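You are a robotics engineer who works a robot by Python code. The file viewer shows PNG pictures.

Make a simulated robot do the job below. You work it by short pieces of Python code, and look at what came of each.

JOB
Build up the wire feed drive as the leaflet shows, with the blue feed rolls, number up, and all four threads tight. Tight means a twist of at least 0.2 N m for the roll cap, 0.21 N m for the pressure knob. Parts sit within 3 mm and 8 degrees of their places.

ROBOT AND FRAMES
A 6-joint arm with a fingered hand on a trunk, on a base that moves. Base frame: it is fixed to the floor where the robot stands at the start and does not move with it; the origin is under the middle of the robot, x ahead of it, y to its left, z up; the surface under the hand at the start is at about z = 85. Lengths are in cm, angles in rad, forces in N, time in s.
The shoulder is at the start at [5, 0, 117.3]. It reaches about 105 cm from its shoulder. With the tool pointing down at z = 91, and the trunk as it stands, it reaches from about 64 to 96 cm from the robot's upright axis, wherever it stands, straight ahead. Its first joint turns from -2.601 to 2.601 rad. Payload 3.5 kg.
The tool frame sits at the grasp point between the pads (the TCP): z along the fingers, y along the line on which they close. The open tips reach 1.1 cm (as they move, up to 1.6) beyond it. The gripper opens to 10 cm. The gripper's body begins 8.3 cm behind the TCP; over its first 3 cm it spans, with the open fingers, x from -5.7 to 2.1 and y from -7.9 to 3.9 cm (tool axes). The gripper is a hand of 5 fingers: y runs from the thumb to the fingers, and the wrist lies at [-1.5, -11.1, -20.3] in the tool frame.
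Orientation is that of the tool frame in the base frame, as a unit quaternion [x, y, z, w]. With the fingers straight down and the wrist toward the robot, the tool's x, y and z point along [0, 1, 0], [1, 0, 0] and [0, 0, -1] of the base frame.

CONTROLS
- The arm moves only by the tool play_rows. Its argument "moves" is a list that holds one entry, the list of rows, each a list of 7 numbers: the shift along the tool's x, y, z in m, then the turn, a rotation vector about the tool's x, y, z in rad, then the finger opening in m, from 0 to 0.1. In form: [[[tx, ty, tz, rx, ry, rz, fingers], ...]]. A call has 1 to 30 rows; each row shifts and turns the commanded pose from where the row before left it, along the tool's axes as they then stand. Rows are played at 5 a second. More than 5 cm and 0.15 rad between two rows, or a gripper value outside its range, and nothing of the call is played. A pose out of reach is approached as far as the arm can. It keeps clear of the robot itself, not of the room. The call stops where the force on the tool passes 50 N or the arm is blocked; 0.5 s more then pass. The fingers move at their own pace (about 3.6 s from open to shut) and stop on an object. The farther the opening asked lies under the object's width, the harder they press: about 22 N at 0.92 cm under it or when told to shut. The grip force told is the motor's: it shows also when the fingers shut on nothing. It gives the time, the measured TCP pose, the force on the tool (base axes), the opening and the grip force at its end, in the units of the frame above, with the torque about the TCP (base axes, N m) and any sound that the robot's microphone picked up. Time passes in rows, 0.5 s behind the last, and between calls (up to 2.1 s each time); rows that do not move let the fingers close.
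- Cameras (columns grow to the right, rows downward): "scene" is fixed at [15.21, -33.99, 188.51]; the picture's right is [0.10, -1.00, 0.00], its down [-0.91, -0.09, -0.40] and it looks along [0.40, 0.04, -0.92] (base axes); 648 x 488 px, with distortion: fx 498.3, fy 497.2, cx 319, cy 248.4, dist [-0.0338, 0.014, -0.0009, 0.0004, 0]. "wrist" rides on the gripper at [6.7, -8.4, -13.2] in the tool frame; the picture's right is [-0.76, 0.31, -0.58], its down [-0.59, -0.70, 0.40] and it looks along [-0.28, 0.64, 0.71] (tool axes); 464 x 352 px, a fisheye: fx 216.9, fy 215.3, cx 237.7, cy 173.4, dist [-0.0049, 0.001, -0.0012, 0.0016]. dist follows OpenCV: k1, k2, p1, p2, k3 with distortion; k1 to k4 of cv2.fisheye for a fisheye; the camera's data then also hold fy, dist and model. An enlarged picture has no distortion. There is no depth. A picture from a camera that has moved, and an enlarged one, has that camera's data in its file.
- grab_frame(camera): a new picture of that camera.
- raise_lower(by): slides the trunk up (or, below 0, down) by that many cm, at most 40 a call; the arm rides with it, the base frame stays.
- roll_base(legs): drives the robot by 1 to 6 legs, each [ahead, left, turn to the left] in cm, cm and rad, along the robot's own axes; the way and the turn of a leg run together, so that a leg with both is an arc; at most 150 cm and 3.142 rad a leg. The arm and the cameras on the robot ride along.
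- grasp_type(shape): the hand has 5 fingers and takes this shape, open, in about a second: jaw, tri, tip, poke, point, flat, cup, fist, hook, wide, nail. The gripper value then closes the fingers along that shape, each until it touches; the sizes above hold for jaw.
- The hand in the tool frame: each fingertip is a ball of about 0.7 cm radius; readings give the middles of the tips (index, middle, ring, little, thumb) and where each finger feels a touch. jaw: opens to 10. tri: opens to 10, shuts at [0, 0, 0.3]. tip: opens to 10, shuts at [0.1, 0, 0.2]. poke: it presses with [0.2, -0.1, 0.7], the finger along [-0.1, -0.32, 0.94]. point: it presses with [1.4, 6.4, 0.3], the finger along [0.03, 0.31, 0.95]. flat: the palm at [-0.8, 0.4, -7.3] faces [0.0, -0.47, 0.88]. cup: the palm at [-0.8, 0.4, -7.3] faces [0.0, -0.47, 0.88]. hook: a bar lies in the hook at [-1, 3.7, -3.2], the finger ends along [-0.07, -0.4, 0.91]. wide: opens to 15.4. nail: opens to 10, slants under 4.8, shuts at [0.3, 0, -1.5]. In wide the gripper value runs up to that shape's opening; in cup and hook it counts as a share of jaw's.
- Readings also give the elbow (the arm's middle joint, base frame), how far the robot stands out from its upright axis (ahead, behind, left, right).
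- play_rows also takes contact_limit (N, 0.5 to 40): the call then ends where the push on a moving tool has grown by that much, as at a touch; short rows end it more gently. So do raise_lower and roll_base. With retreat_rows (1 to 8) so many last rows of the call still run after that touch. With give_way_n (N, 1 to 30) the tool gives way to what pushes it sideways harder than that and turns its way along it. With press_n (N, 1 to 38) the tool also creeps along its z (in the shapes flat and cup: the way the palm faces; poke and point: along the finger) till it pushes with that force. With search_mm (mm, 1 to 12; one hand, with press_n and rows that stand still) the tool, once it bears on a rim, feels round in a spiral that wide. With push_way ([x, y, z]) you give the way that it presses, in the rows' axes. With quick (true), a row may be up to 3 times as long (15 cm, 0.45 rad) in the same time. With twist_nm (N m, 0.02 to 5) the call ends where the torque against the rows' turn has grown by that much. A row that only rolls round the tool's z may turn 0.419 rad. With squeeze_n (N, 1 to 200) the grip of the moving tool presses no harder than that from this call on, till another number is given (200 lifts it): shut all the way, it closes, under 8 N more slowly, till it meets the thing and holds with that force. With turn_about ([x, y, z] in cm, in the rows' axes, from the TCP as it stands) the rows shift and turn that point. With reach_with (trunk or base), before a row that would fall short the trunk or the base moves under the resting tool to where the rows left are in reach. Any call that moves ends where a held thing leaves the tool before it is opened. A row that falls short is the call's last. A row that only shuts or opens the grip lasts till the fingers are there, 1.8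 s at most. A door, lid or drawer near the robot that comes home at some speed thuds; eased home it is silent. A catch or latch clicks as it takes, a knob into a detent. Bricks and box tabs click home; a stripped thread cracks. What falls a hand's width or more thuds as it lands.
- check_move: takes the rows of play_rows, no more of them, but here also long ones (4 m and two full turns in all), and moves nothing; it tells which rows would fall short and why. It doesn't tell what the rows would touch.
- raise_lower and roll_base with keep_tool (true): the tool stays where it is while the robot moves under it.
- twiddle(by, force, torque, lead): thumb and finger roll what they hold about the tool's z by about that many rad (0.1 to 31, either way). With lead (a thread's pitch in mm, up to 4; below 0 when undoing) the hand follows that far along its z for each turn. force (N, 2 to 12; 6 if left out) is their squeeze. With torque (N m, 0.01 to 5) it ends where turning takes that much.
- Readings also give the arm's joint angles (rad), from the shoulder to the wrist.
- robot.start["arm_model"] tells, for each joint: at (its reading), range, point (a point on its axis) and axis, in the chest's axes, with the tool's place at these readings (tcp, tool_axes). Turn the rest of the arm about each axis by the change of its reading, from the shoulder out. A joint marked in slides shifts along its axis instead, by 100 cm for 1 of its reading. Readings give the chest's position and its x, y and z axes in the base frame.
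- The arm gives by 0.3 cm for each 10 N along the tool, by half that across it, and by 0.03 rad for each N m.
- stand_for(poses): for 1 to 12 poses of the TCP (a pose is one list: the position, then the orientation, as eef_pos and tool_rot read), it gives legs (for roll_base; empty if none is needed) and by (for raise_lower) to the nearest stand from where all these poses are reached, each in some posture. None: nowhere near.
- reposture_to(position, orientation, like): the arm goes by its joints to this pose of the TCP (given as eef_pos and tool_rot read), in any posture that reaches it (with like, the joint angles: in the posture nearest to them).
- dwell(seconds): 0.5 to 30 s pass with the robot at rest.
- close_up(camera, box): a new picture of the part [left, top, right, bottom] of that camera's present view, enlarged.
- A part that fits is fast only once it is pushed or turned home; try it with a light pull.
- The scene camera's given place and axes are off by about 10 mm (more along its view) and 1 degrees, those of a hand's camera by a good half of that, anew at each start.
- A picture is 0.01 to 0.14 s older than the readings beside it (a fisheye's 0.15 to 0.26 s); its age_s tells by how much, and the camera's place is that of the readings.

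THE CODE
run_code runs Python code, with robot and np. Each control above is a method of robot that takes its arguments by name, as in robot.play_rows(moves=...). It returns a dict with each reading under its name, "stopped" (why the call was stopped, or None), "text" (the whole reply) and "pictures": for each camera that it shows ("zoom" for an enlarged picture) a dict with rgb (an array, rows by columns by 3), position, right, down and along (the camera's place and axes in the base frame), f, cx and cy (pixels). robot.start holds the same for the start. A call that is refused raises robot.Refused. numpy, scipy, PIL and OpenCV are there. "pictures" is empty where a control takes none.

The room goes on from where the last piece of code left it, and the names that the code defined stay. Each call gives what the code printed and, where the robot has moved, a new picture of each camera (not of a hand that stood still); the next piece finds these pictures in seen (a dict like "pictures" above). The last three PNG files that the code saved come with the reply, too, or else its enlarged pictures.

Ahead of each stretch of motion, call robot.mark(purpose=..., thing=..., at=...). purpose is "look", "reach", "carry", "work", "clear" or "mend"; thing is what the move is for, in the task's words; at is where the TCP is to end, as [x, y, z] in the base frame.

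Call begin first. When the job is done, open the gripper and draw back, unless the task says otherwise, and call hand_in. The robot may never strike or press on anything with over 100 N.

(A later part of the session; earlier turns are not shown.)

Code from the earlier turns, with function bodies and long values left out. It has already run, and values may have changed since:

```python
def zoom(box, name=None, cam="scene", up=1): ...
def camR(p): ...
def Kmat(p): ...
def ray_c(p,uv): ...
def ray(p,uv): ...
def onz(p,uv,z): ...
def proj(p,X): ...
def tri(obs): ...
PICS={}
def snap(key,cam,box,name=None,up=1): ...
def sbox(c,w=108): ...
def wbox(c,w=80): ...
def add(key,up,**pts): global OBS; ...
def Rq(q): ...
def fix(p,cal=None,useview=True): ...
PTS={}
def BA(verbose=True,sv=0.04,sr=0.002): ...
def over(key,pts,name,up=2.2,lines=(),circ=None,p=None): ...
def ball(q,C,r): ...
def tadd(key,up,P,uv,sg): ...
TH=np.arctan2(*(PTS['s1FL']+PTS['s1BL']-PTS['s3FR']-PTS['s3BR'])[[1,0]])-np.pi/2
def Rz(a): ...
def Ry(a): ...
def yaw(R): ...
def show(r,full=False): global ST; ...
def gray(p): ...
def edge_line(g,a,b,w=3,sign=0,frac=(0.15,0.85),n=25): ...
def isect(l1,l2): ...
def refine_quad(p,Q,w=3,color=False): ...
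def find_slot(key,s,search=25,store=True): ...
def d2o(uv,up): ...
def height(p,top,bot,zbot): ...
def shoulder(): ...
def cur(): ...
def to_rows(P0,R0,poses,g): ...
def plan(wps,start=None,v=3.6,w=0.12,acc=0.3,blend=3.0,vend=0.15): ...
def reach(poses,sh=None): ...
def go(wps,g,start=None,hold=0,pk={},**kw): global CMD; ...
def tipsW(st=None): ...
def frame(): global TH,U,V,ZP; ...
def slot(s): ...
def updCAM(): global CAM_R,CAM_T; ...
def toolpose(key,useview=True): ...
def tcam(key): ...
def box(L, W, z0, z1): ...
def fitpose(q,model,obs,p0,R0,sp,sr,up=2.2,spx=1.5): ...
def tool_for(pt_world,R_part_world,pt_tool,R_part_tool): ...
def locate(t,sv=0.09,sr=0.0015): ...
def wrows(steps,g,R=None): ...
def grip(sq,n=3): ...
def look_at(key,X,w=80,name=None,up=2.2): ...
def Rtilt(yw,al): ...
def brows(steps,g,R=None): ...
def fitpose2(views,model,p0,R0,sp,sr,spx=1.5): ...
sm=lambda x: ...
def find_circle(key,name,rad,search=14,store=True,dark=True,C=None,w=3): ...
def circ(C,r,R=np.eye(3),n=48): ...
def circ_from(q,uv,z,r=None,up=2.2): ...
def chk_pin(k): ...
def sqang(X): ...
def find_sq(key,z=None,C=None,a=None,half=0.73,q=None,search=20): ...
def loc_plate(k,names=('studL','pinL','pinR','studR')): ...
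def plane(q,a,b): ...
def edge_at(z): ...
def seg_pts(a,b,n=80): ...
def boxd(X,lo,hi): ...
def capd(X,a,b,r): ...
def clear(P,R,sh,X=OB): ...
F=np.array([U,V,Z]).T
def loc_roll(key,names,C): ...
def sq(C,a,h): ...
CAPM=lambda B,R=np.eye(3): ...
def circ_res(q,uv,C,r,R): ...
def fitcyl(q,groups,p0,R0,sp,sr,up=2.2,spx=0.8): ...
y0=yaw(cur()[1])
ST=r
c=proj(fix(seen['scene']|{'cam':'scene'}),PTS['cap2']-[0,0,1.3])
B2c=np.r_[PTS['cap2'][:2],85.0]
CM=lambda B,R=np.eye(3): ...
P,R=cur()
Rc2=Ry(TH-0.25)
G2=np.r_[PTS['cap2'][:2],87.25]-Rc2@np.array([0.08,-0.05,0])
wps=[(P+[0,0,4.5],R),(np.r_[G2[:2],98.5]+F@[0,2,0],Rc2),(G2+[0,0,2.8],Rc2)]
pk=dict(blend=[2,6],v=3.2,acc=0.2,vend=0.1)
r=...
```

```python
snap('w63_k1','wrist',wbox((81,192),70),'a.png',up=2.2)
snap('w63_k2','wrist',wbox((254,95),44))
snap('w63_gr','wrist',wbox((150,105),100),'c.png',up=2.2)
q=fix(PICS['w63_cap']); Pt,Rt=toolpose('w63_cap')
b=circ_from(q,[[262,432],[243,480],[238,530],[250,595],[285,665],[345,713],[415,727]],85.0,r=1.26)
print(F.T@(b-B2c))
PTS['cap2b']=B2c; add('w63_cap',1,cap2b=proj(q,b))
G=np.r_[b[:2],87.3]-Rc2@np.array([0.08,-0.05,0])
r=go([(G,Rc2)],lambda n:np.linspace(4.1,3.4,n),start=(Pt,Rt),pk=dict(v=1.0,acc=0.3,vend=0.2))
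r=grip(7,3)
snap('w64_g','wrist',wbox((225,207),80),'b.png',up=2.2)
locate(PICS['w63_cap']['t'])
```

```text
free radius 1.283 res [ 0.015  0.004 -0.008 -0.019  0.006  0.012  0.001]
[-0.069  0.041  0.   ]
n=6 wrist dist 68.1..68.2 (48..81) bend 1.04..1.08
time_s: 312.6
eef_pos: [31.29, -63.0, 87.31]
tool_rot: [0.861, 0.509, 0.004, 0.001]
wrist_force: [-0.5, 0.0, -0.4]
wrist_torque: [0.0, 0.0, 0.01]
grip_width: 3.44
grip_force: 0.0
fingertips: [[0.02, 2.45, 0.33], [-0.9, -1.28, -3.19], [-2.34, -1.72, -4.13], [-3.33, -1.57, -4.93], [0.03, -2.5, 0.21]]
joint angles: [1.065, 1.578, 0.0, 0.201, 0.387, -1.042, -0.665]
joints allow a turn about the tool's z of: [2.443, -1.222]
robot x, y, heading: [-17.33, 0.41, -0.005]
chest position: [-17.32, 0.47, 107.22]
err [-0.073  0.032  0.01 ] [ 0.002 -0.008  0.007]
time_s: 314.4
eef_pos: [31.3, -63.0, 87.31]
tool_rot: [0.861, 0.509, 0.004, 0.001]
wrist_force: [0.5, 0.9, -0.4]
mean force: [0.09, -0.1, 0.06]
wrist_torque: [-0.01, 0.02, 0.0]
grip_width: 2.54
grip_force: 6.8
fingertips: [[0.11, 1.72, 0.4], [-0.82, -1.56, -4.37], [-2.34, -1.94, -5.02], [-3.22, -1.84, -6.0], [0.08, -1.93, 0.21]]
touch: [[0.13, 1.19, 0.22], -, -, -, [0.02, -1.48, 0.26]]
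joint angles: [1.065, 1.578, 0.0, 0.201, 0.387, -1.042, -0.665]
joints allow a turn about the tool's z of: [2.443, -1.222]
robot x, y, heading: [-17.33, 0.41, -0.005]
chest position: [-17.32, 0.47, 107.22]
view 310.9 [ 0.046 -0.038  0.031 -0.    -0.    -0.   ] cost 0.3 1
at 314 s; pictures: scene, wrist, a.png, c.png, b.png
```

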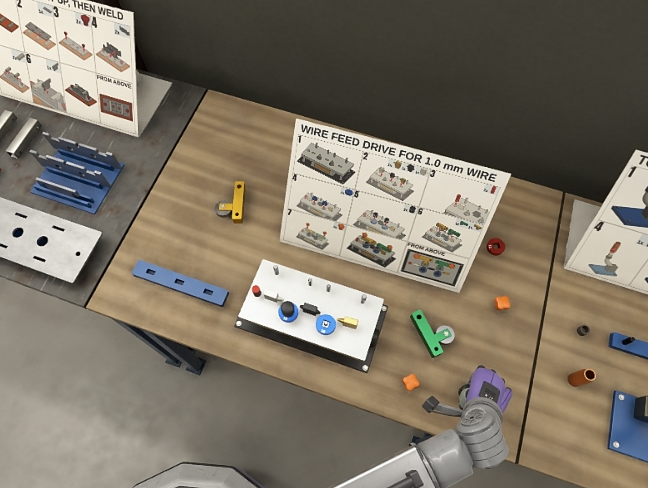

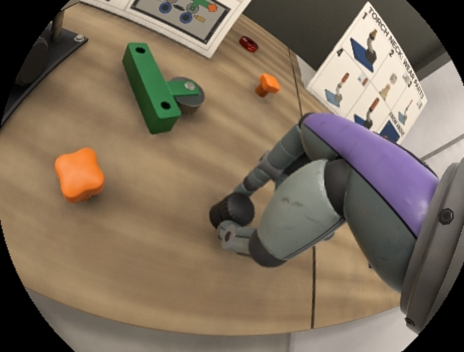

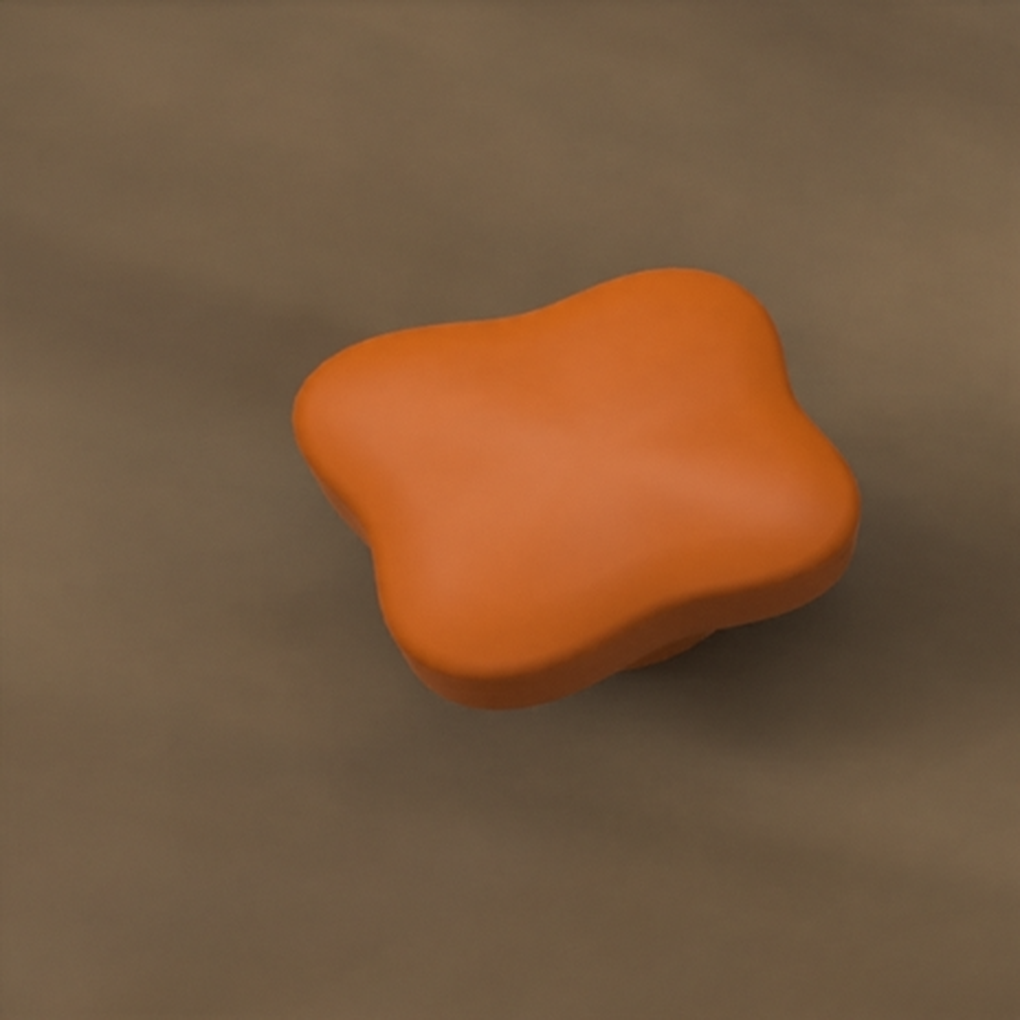

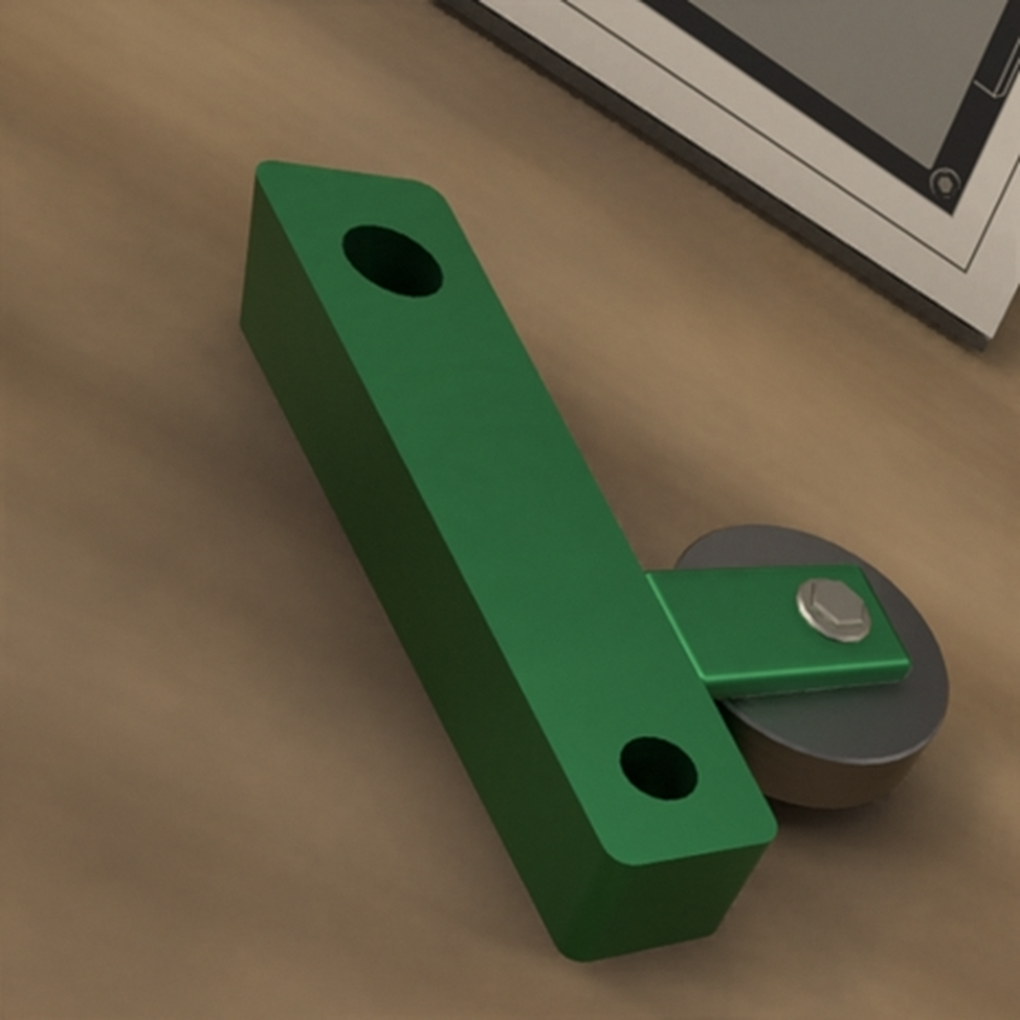

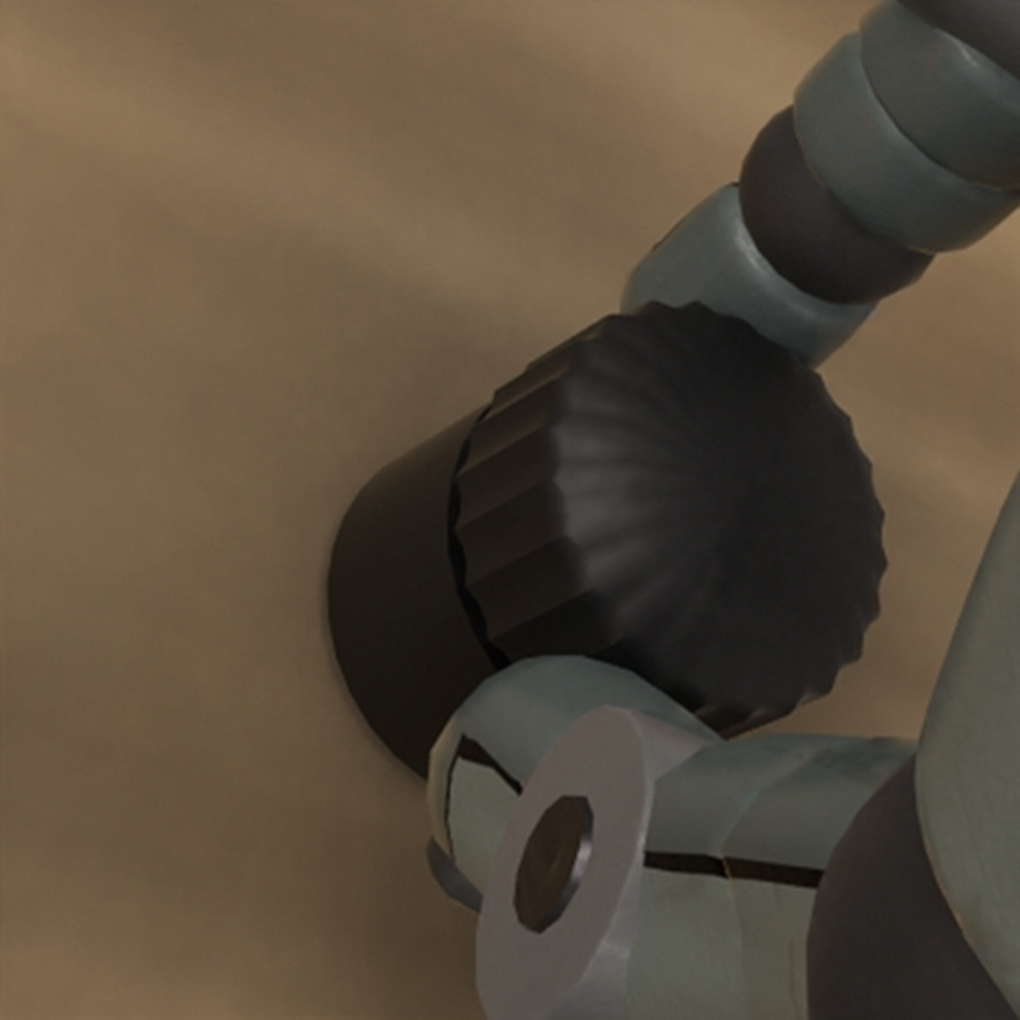

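```python
P,R=cur()
SRs=PTS['shR']
H=SRs+[0,0,3.95]-Rc2@np.array([0.12,-0.15,0])
robot.mark(purpose='carry',thing='second roll cap',at=[float(x) for x in SRs+[0,0,1.6]])
r=go([(P+[0,0,11.5],Rc2),(H+[0,0,2.6],Rc2),(H,Rc2)],0.0,hold=2,pk=dict(blend=[7,2.5],v=3.0,acc=0.2,vend=0.1))
snap('w65_g','wrist',wbox((225,207),80),'b.png',up=2.2)
look_at('w65_pinL',PTS['pinL'],50); over('w65_pinL',[PTS['pinL']],'c.png',lines=[circ(PTS['pinL'],0.25)])
look_at('w65_studL',PTS['studL'],50); over('w65_studL',[PTS['studL']],'a.png',lines=[circ(PTS['studL'],0.4)])
```

```text
n=22 wrist dist 53.8..68.2 (48..81) bend 1.05..1.19
time_s: 319.5
eef_pos: [41.68, -33.65, 98.08]
tool_rot: [0.864, 0.503, -0.002, 0.001]
wrist_force: [-0.1, 0.0, 0.0]
mean force: [-0.1, -0.29, -0.06]
wrist_torque: [0.0, 0.01, -0.01]
grip_width: 2.45
grip_force: 6.9
fingertips: [[0.14, 1.73, 0.25], [-0.86, -1.45, -4.87], [-2.35, -1.92, -5.45], [-3.14, -1.7, -6.3], [0.08, -1.96, 0.25]]
touch: [[0.07, 1.26, 0.29], -, -, -, [0.11, -1.39, 0.3]]
joint angles: [0.606, 1.782, 0.0, 0.061, 0.058, -1.14, -0.099]
joints allow a turn about the tool's z of: [1.92, -0.873]
robot x, y, heading: [-17.33, 0.41, -0.005]
chest position: [-17.19, 0.55, 107.12]
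err [ 0.361  0.011 -0.263] [-0.004  0.002 -0.006]
at 320 s; pictures: scene, wrist, b.png, c.png, a.png
```

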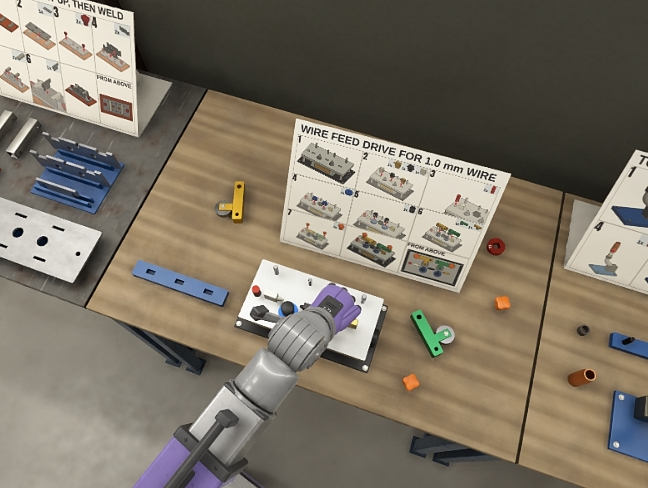

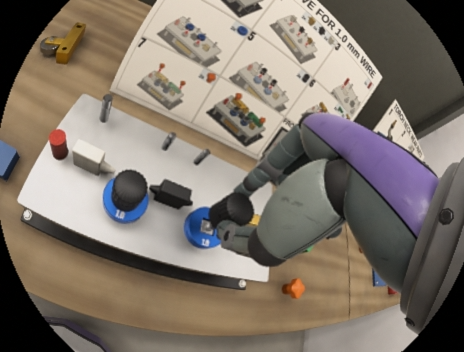

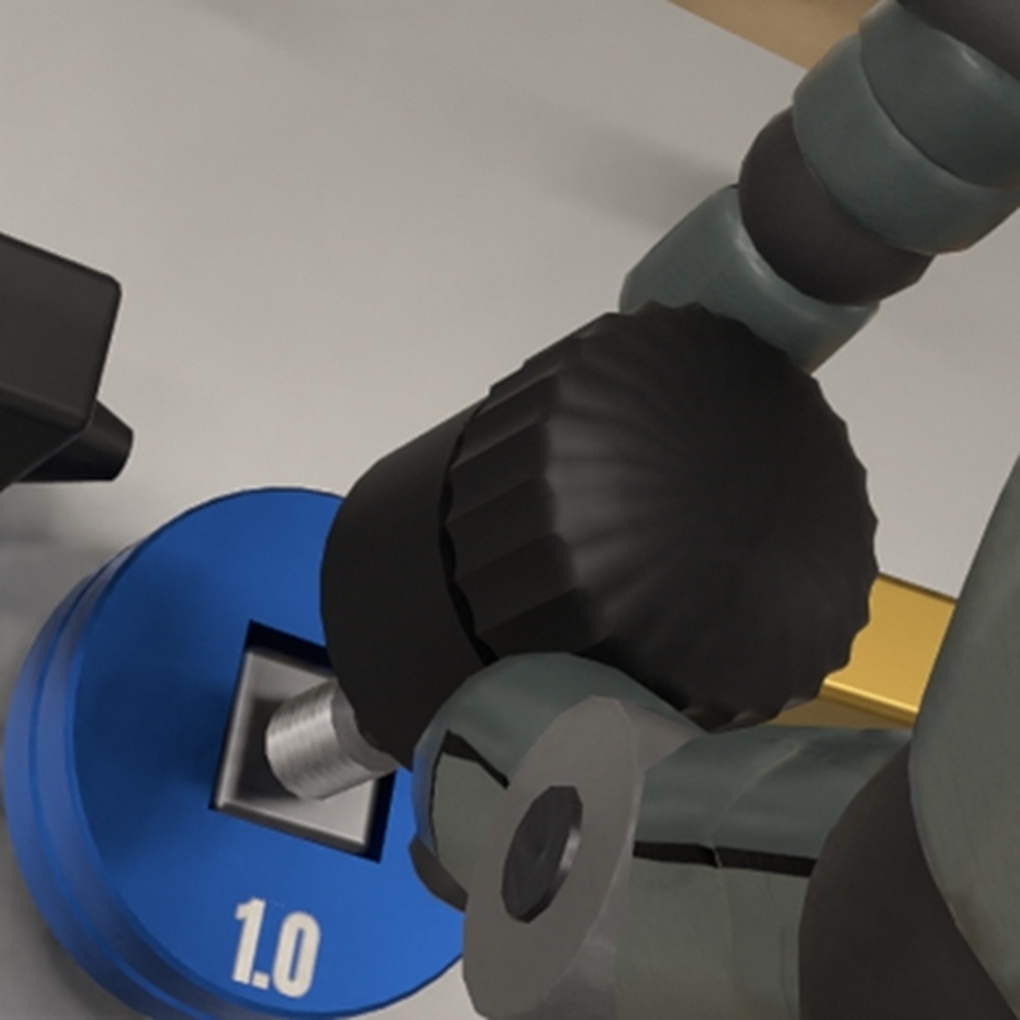

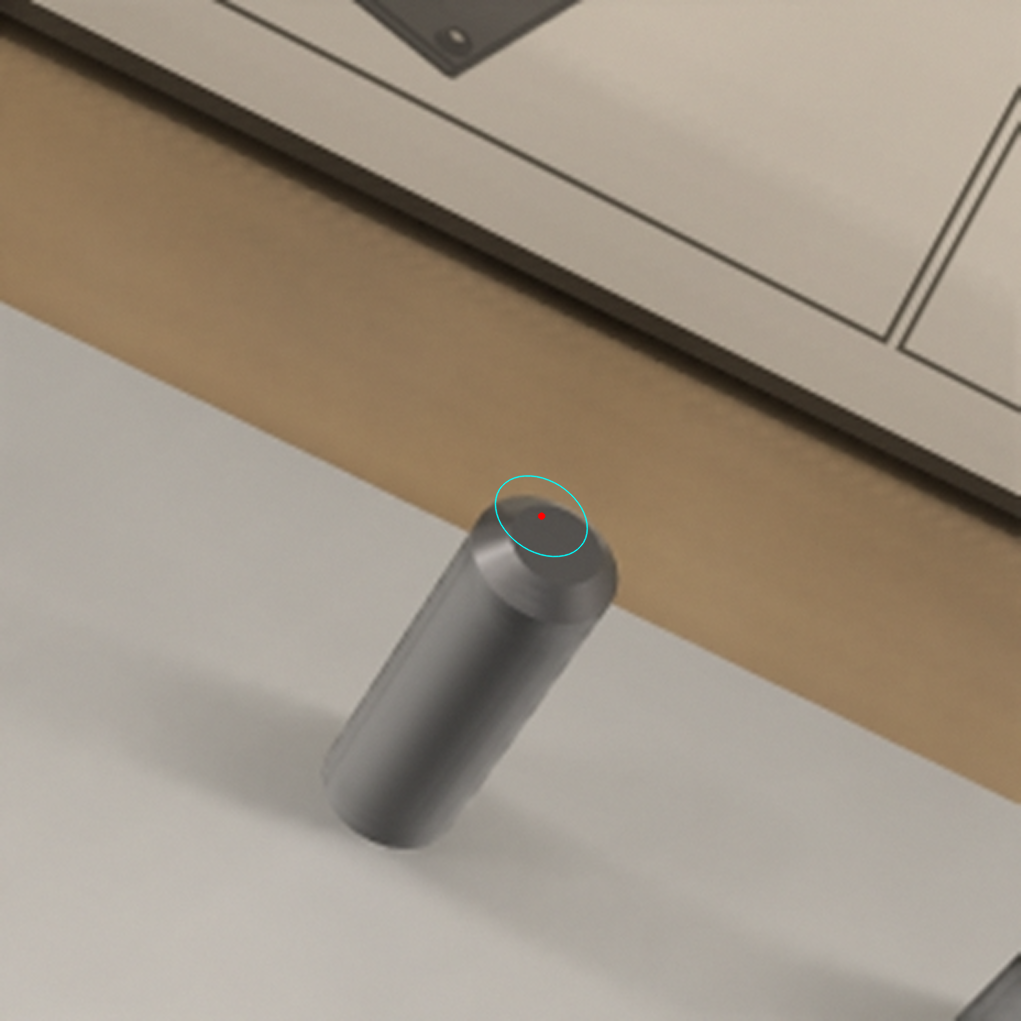

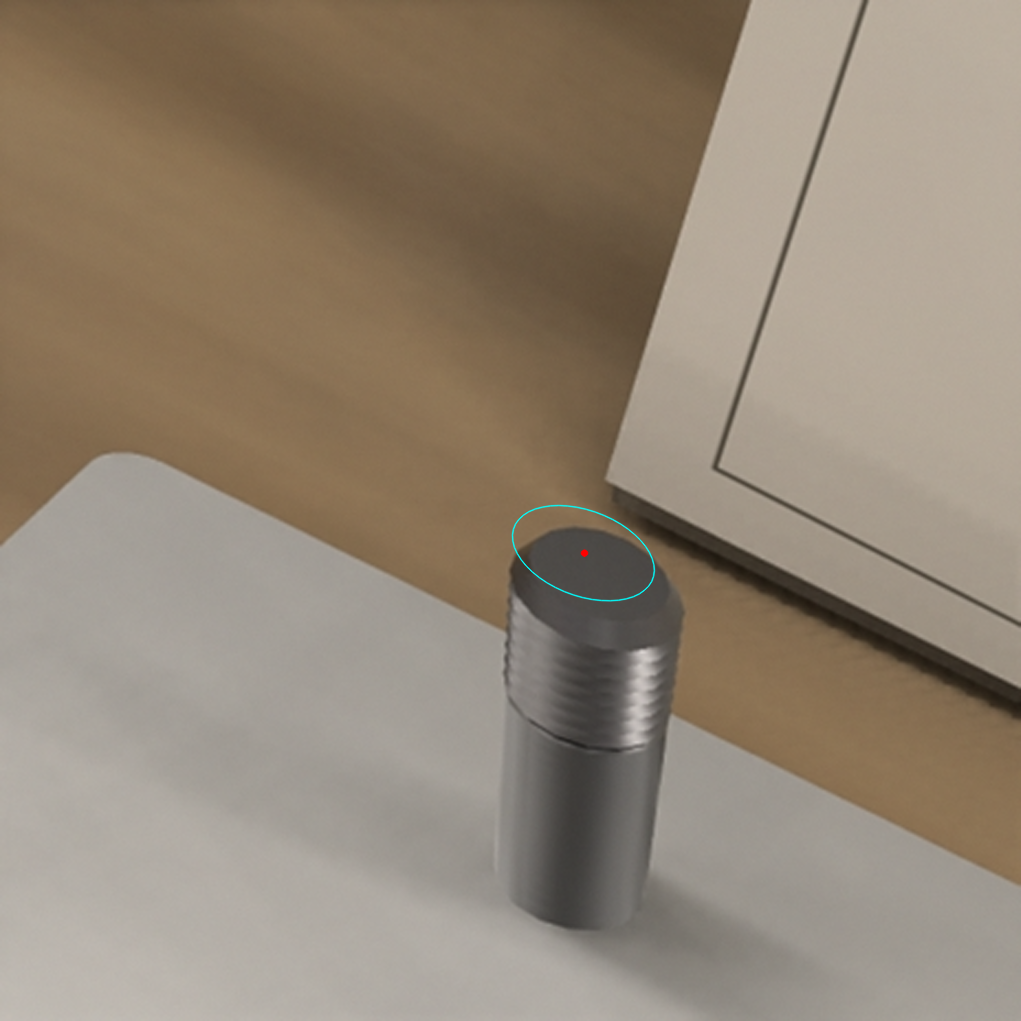

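```python
PTS['sbR']=np.r_[PTS['shR'][:2],ZP+1.6]
add('w65_pinL',2.2,pinL=(555,545)); add('w65_studL',2.2,studL=(598,575)); add('w65_g',2.2,sbR=(311,749)); locate(ST['time_s'])
q=fix(PICS['w65_g']); Pt,Rt=toolpose('w65_g')
base=[(358,477),(337,511),(324,558),(321,608),(330,658),(350,705),(380,745)]
low=[(489,390),(465,430),(450,474),(448,527),(456,582),(478,636)]
top=[(648,301),(694,301),(740,317),(782,344),(814,378),(843,419),(866,468),(878,522),(878,575),(868,622),(846,664),(815,694)]
B,Rb=fitcyl(q,[(base,0,1.26),(low,1.63,1.314),(top,2.637,1.313)],Pt+Rt@[0.1,-0.1,2.28],np.eye(3),np.array([.12,.12,.06]),0.08)
print('B tool',Rt.T@(B-Pt),'axis',F.T@Rb[:,2],'B-shR',F.T@(B-PTS['shR']))
over('w65_g',[PTS['shR']],'b.png',lines=CM(B,Rb)+[circ(PTS['sbR'],0.4),sq(PTS['sbR'],TH,0.68)])
```

```text
view 319.5 [ 0.159  0.096 -0.004  0.    -0.    -0.   ] cost 2.6 3
res px [-0.5 -0.   0.6  0.1 -0.4 -0.8 -0.7 -0.4  0.6  0.   0.3 -0.4 -0.4  0.2 -0.   0.1 -0.4  0.  -0.4 -1.  -0.7 -0.   0.1  0.3  0.3] d [-0.107  0.137  0.142  0.028  0.011]
B tool [ 0.166 -0.261  2.138] axis [ 0.018 -0.024  1.   ] B-shR [0.267 0.24  1.516]
at 320 s; pictures: b.png
```

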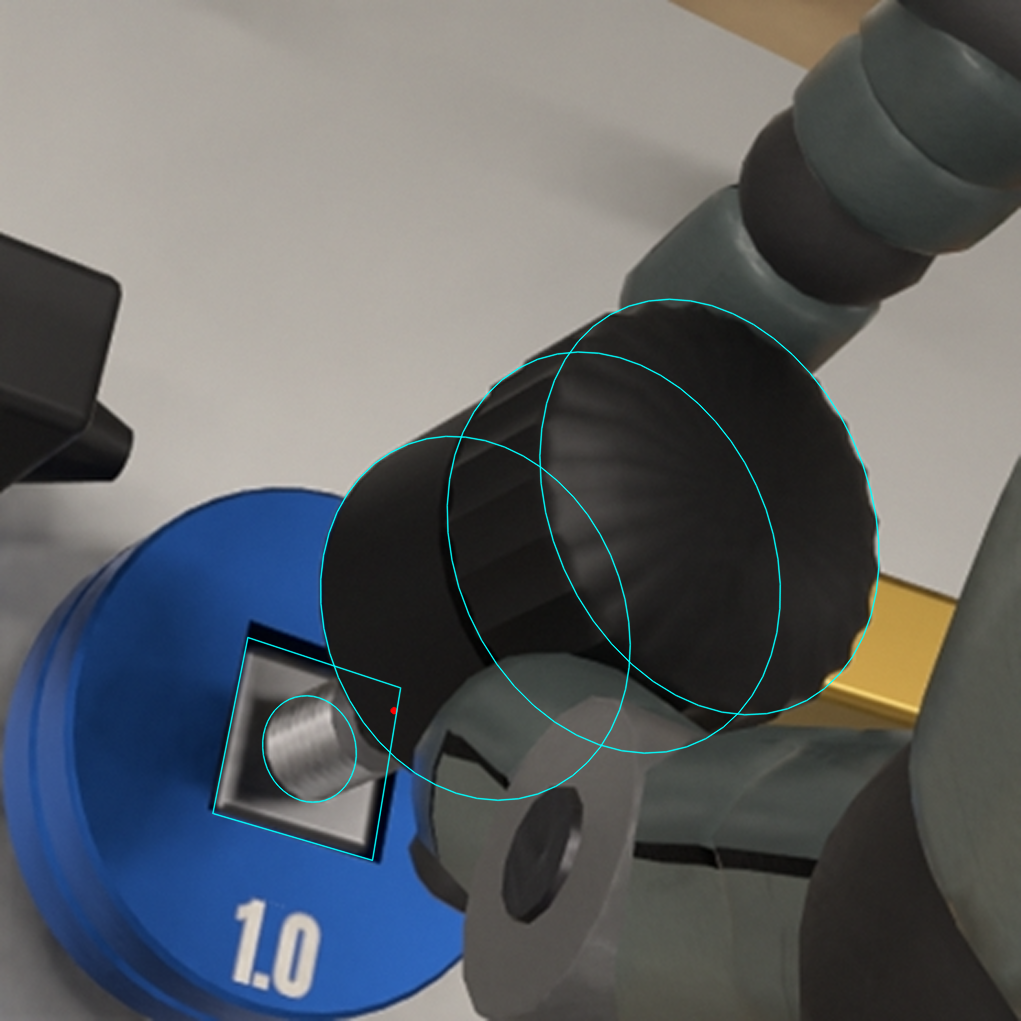

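```python
PTS['rRFL']=onz(q,d2o([(209,808)],2.2),ZP+1.8)
Bt=np.array([0.15,-0.2,2.2])
Rn=Rc2
Pn=PTS['shR']+[0,0,0.25]-Rn@Bt
r=go([(Pn+[0,0,0.5],Rn),(Pn,Rn)],0.0,start=(Pt,Rt),hold=2,pk=dict(v=0.5,acc=0.3,vend=0.2,blend=0.4))
snap('w66_g','wrist',wbox((219,211),80),'b.png',up=2.2)
look_at('w66_pinL',PTS['pinL'],50); over('w66_pinL',[PTS['pinL']],'c.png',lines=[circ(PTS['pinL'],0.25)])
```

```text
n=8 wrist dist 53.5..53.9 (48..81) bend 1.12..1.14
time_s: 321.2
eef_pos: [41.13, -34.04, 96.88]
tool_rot: [0.862, 0.508, -0.001, 0.0]
wrist_force: [-0.6, -0.3, -1.2]
mean force: [-0.19, 0.14, -0.18]
wrist_torque: [-0.02, 0.05, 0.0]
grip_width: 2.45
grip_force: 7.5
fingertips: [[0.14, 1.73, 0.25], [-0.86, -1.45, -4.87], [-2.35, -1.92, -5.45], [-3.14, -1.7, -6.3], [0.08, -1.96, 0.25]]
touch: [[0.09, 1.25, 0.27], -, -, -, [0.08, -1.44, 0.31]]
joint angles: [0.616, 1.759, 0.0, 0.056, 0.07, -1.119, -0.12]
joints allow a turn about the tool's z of: [1.92, -0.873]
robot x, y, heading: [-17.33, 0.41, -0.005]
chest position: [-17.19, 0.55, 107.12]
err [-0.218 -0.328  0.037] [-0.001  0.002  0.005]
at 321 s; pictures: scene, wrist, b.png, c.png
```

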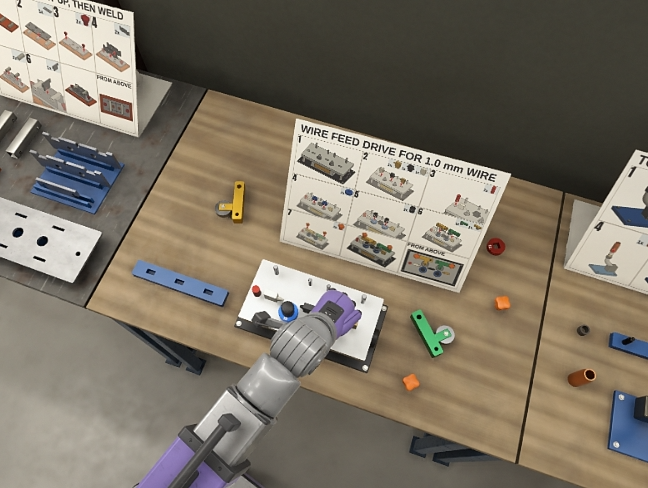

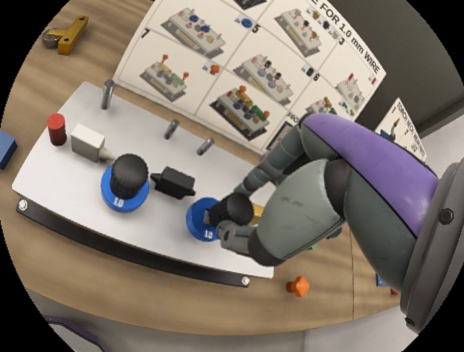

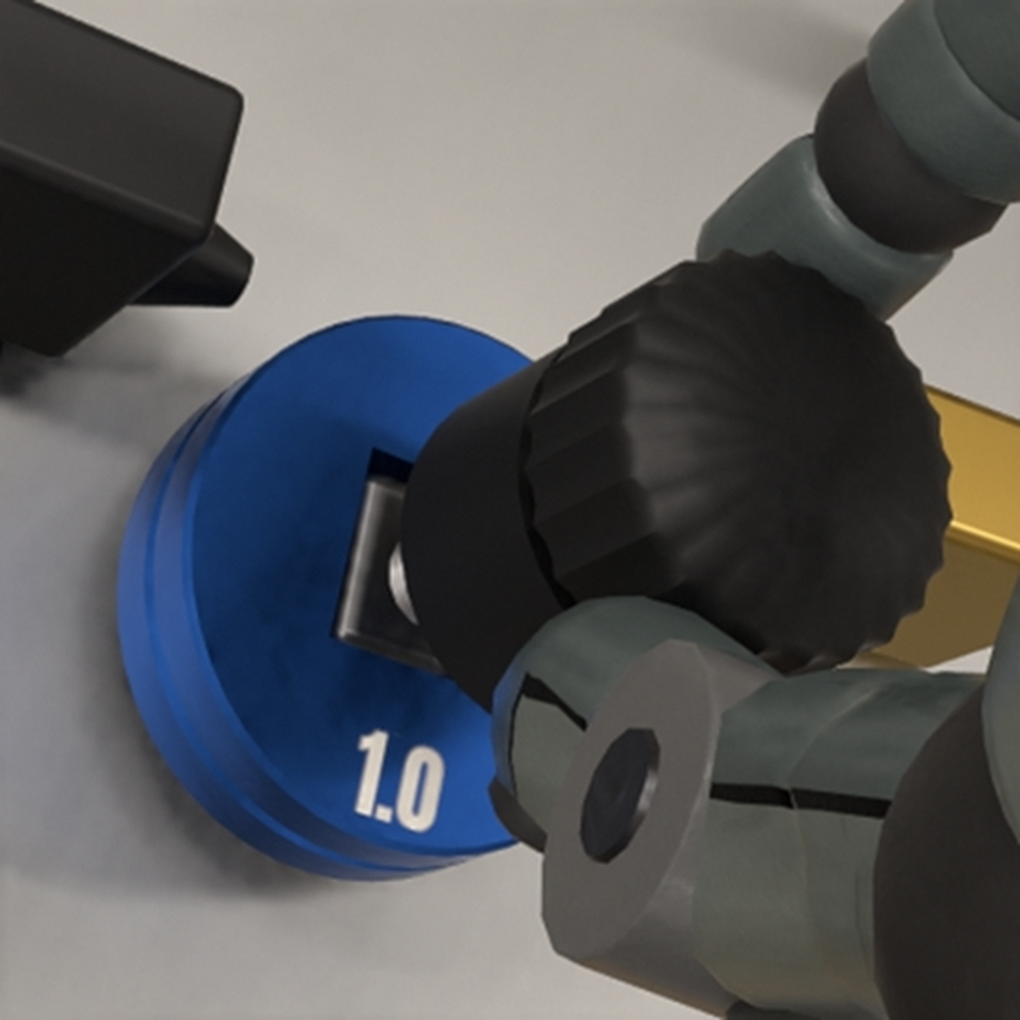

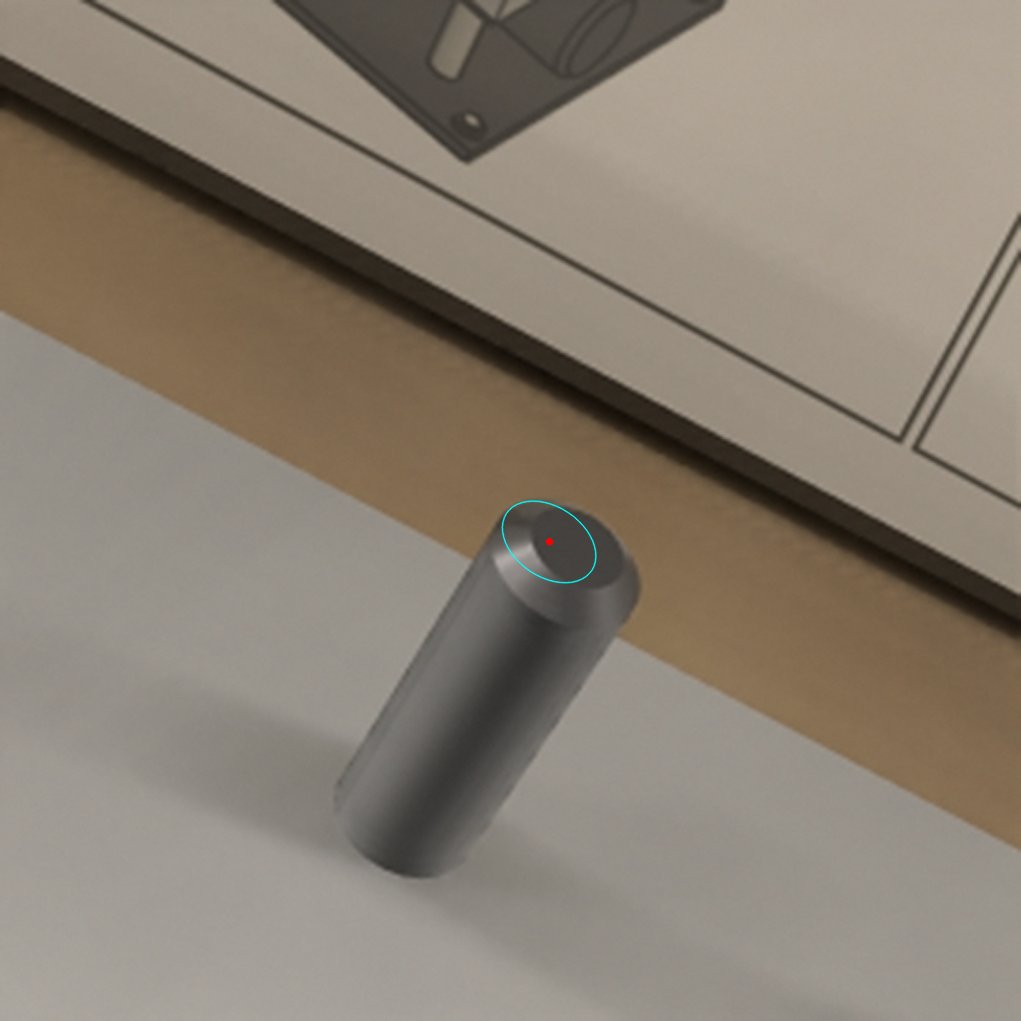

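```python
PTS['rRBL']=onz(fix(PICS['w65_g']),d2o([(250,621)],2.2),ZP+1.8)
add('w66_g',2.2,rRFL=(331,636),rRBL=(373,447)); add('w66_pinL',2.2,pinL=(577,549)); locate(ST['time_s'])
Pt,Rt=toolpose('w66_g'); e=F.T@(PTS['shR']-(Pt+Rt@Bt)); print('e',e)
if np.abs(e[:2]).max()<0.35:
    n=int(round((-e[2]+0.72)/0.1))
    steps=[[e[0]/2,e[1]/2,0],[e[0]/2,e[1]/2,-0.0]]+[[0,0,-0.1]]*n
    z0=cur()[0][2]
    r=show(robot.play_rows(moves=[wrows(steps,0.0)],contact_limit=3.0))
    print('went',z0-cur()[0][2],n)
    snap('w67_g','wrist',wbox((219,211),80),'b.png',up=2.2)
```

```text
view 321.2 [ 0.055  0.138 -0.089  0.    -0.    -0.001] cost 2.4 3
e [ 0.123  0.212 -0.213]
time_s: 323.9
eef_pos: [41.31, -33.66, 96.05]
tool_rot: [0.862, 0.508, -0.001, 0.0]
wrist_force: [1.3, -0.2, -0.3]
wrist_torque: [-0.01, -0.02, 0.0]
grip_width: 2.26
grip_force: 6.7
fingertips: [[0.05, 1.67, 0.28], [-0.86, -1.45, -4.87], [-2.35, -1.92, -5.45], [-3.14, -1.7, -6.3], [-0.04, -1.96, 0.36]]
touch: [[0.1, 1.23, 0.3], -, -, -, [-0.01, -1.45, 0.33]]
joint angles: [0.611, 1.745, 0.0, 0.054, 0.068, -1.105, -0.117]
joints allow a turn about the tool's z of: [1.92, -0.873]
robot x, y, heading: [-17.33, 0.41, -0.005]
chest position: [-17.18, 0.55, 107.12]
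went 0.8299999999999983 9
at 324 s; pictures: scene, wrist, b.png
```

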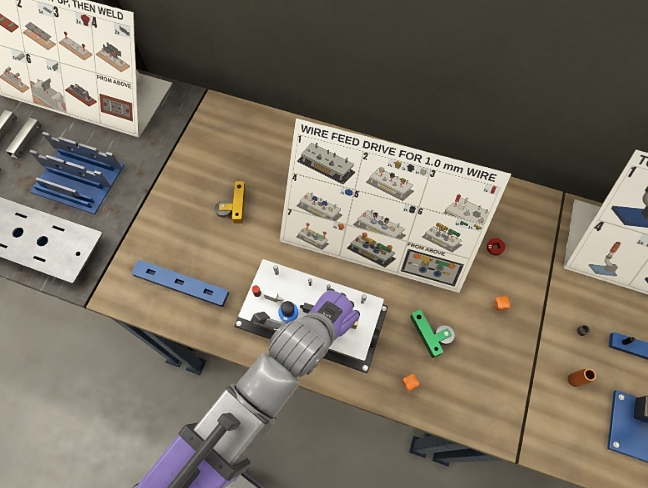

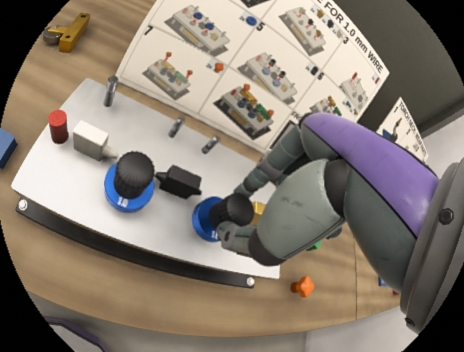

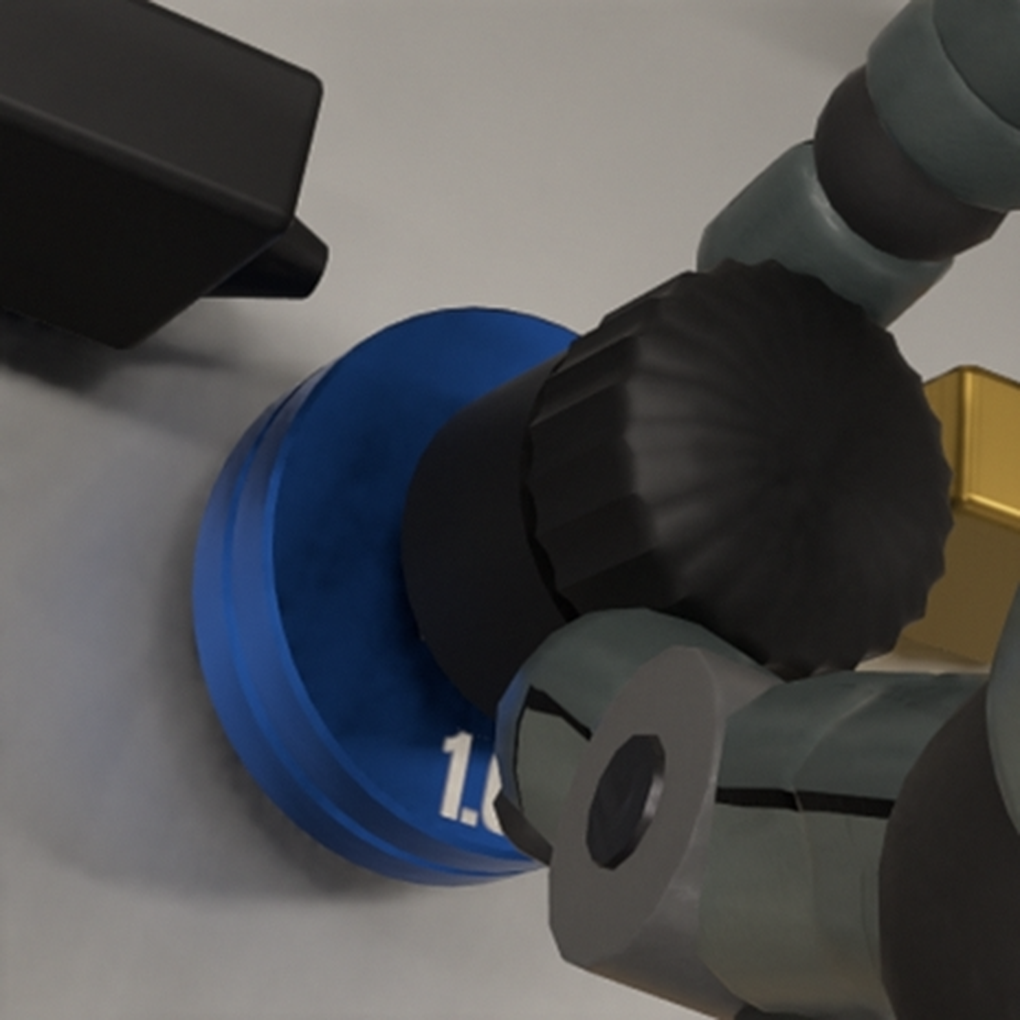

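```python
robot.mark(purpose='work',thing='second roll cap',at=[float(x) for x in np.r_[PTS['shR'][:2],95.55]])
z0=cur()[0][2]
r=show(robot.play_rows(moves=[[[0,0,0,0,0,0,0.0]]*4],press_n=2))
print('went',z0-cur()[0][2], F.T@(cur()[0]-PTS['shR']))
if z0-cur()[0][2]<0.35:
    z0=cur()[0][2]
    r=show(robot.twiddle(by=24,force=7,torque=0.07,lead=1.25))
    print('went',z0-cur()[0][2], F.T@(cur()[0]-PTS['shR']),yaw(cur()[1])-TH)
snap('w68_g','wrist',wbox((222,209),80)); over('w68_g',[],'b.png',lines=CM(PTS['sqR'])+[circ(PTS['sqR'],2.0)])
```

```text
time_s: 324.9
eef_pos: [41.33, -33.68, 95.85]
tool_rot: [0.862, 0.508, -0.001, 0.0]
wrist_force: [1.8, 1.6, 3.8]
mean force: [1.59, 0.63, 0.4]
wrist_torque: [0.02, -0.02, 0.03]
grip_width: 2.19
grip_force: 7.1
fingertips: [[0.12, 1.65, 0.42], [-0.86, -1.45, -4.87], [-2.35, -1.92, -5.45], [-3.14, -1.7, -6.3], [-0.04, -1.93, 0.27]]
touch: [[0.15, 1.21, 0.39], -, -, -, [0.11, -1.43, 0.28]]
joint angles: [0.611, 1.744, 0.0, 0.054, 0.068, -1.101, -0.117]
joints allow a turn about the tool's z of: [1.92, -0.873]
robot x, y, heading: [-17.33, 0.41, -0.004]
chest position: [-17.19, 0.57, 107.13]
went 0.20000000000000284 [ 0.131 -0.169  1.457]
time_s: 362.8
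eef_pos: [41.29, -33.71, 95.48]
tool_rot: [0.862, 0.506, -0.001, -0.001]
wrist_force: [-0.7, 0.3, 0.2]
wrist_torque: [-0.01, 0.01, -0.01]
grip_width: 3.14
grip_force: 0.2
fingertips: [[0.07, 2.21, 0.47], [-0.73, -1.32, -3.78], [-2.26, -1.78, -4.52], [-3.33, -1.66, -5.36], [0.07, -2.31, 0.29]]
joint angles: [0.611, 1.737, 0.0, 0.052, 0.066, -1.094, -0.113]
robot x, y, heading: [-17.33, 0.41, -0.005]
chest position: [-17.19, 0.55, 107.12]
fingers rolled: 14.521
strokes: 19
stopped: the twist at the wrist rose to the torque asked for
went 0.36999999999999034 [ 0.1   -0.208  1.087] -0.24886010603477515
at 363 s; pictures: scene, wrist, b.png
```

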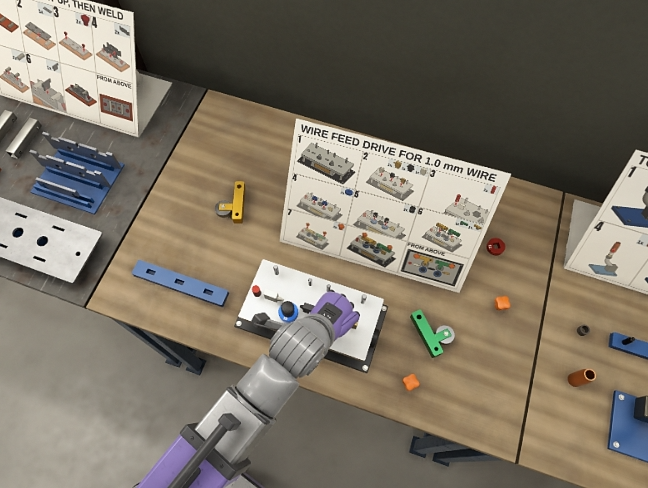

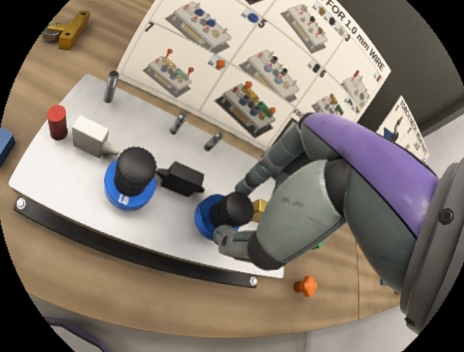

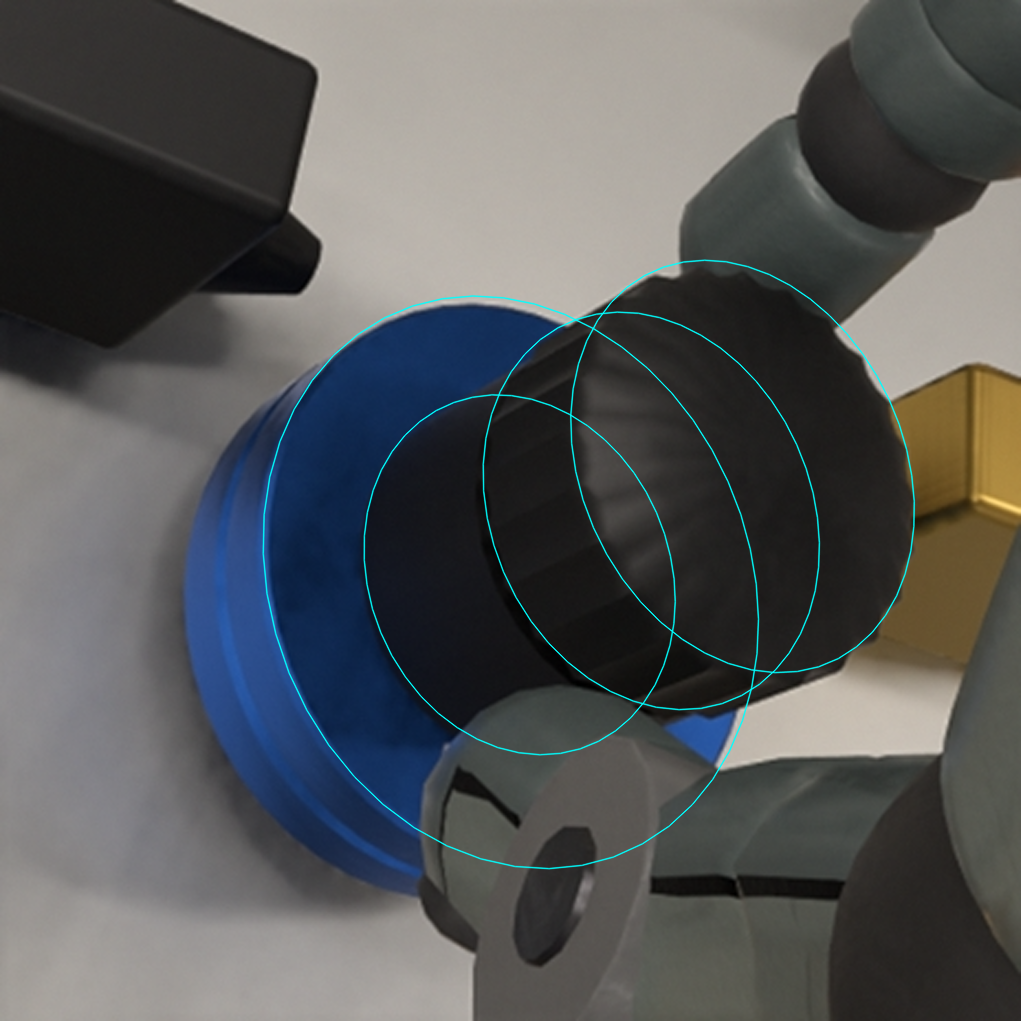

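```python
r=grip(14,3)
y0=yaw(cur()[1])
if np.linalg.norm(r['wrist_force'])<4:
    r=show(robot.play_rows(moves=[[[0,0,0,0,0,0.04,0.0]]*28],twist_nm=0.26,turn_about=[0.08,-0.08,0.0]))
print('turned',y0-yaw(cur()[1]), F.T@(cur()[0]-PTS['shR']))
snap('w69_g','wrist',wbox((222,209),80),'b.png',up=2.2)
```

```text
time_s: 364.6
eef_pos: [41.29, -33.76, 95.67]
tool_rot: [0.863, 0.505, -0.003, 0.001]
wrist_force: [-0.7, -2.3, 0.2]
mean force: [-0.13, -0.5, -0.15]
wrist_torque: [-0.02, -0.02, -0.08]
grip_width: 2.4
grip_force: 13.9
fingertips: [[0.27, 1.58, 0.31], [-0.81, -1.6, -4.54], [-2.27, -2.07, -5.15], [-3.15, -1.9, -6.03], [0.06, -1.85, 0.31]]
touch: [[0.2, 1.17, 0.32], -, -, -, [-0.04, -1.41, 0.26]]
joint angles: [0.611, 1.735, 0.0, 0.052, 0.065, -1.093, -0.112]
joints allow a turn about the tool's z of: [1.92, -1.047]
robot x, y, heading: [-17.33, 0.41, -0.005]
chest position: [-17.19, 0.52, 107.12]
time_s: 368.4
eef_pos: [41.34, -33.73, 95.7]
tool_rot: [0.946, 0.324, 0.0, -0.001]
wrist_force: [1.2, -1.4, -0.3]
wrist_torque: [0.04, 0.01, 0.25]
grip_width: 1.63
grip_force: 14.0
fingertips: [[0.23, 1.49, 0.34], [-0.77, -1.54, -4.94], [-2.35, -1.88, -5.48], [-3.27, -1.7, -6.28], [-0.22, -1.98, 0.32]]
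touch: [[0.17, 1.02, 0.29], -, -, -, [-0.04, -1.44, 0.31]]
joint angles: [0.527, 1.737, 0.0, 0.054, -0.25, -1.14, 0.415]
joints allow a turn about the tool's z of: [1.571, -1.396]
robot x, y, heading: [-17.33, 0.41, -0.004]
chest position: [-17.17, 0.54, 107.12]
stopped in row 11: the torque grew by the amount asked; the commanded pose is now the measured one
turned 0.39893380402660505 [ 0.154 -0.215  1.307]
at 368 s; pictures: scene, wrist, b.png
```

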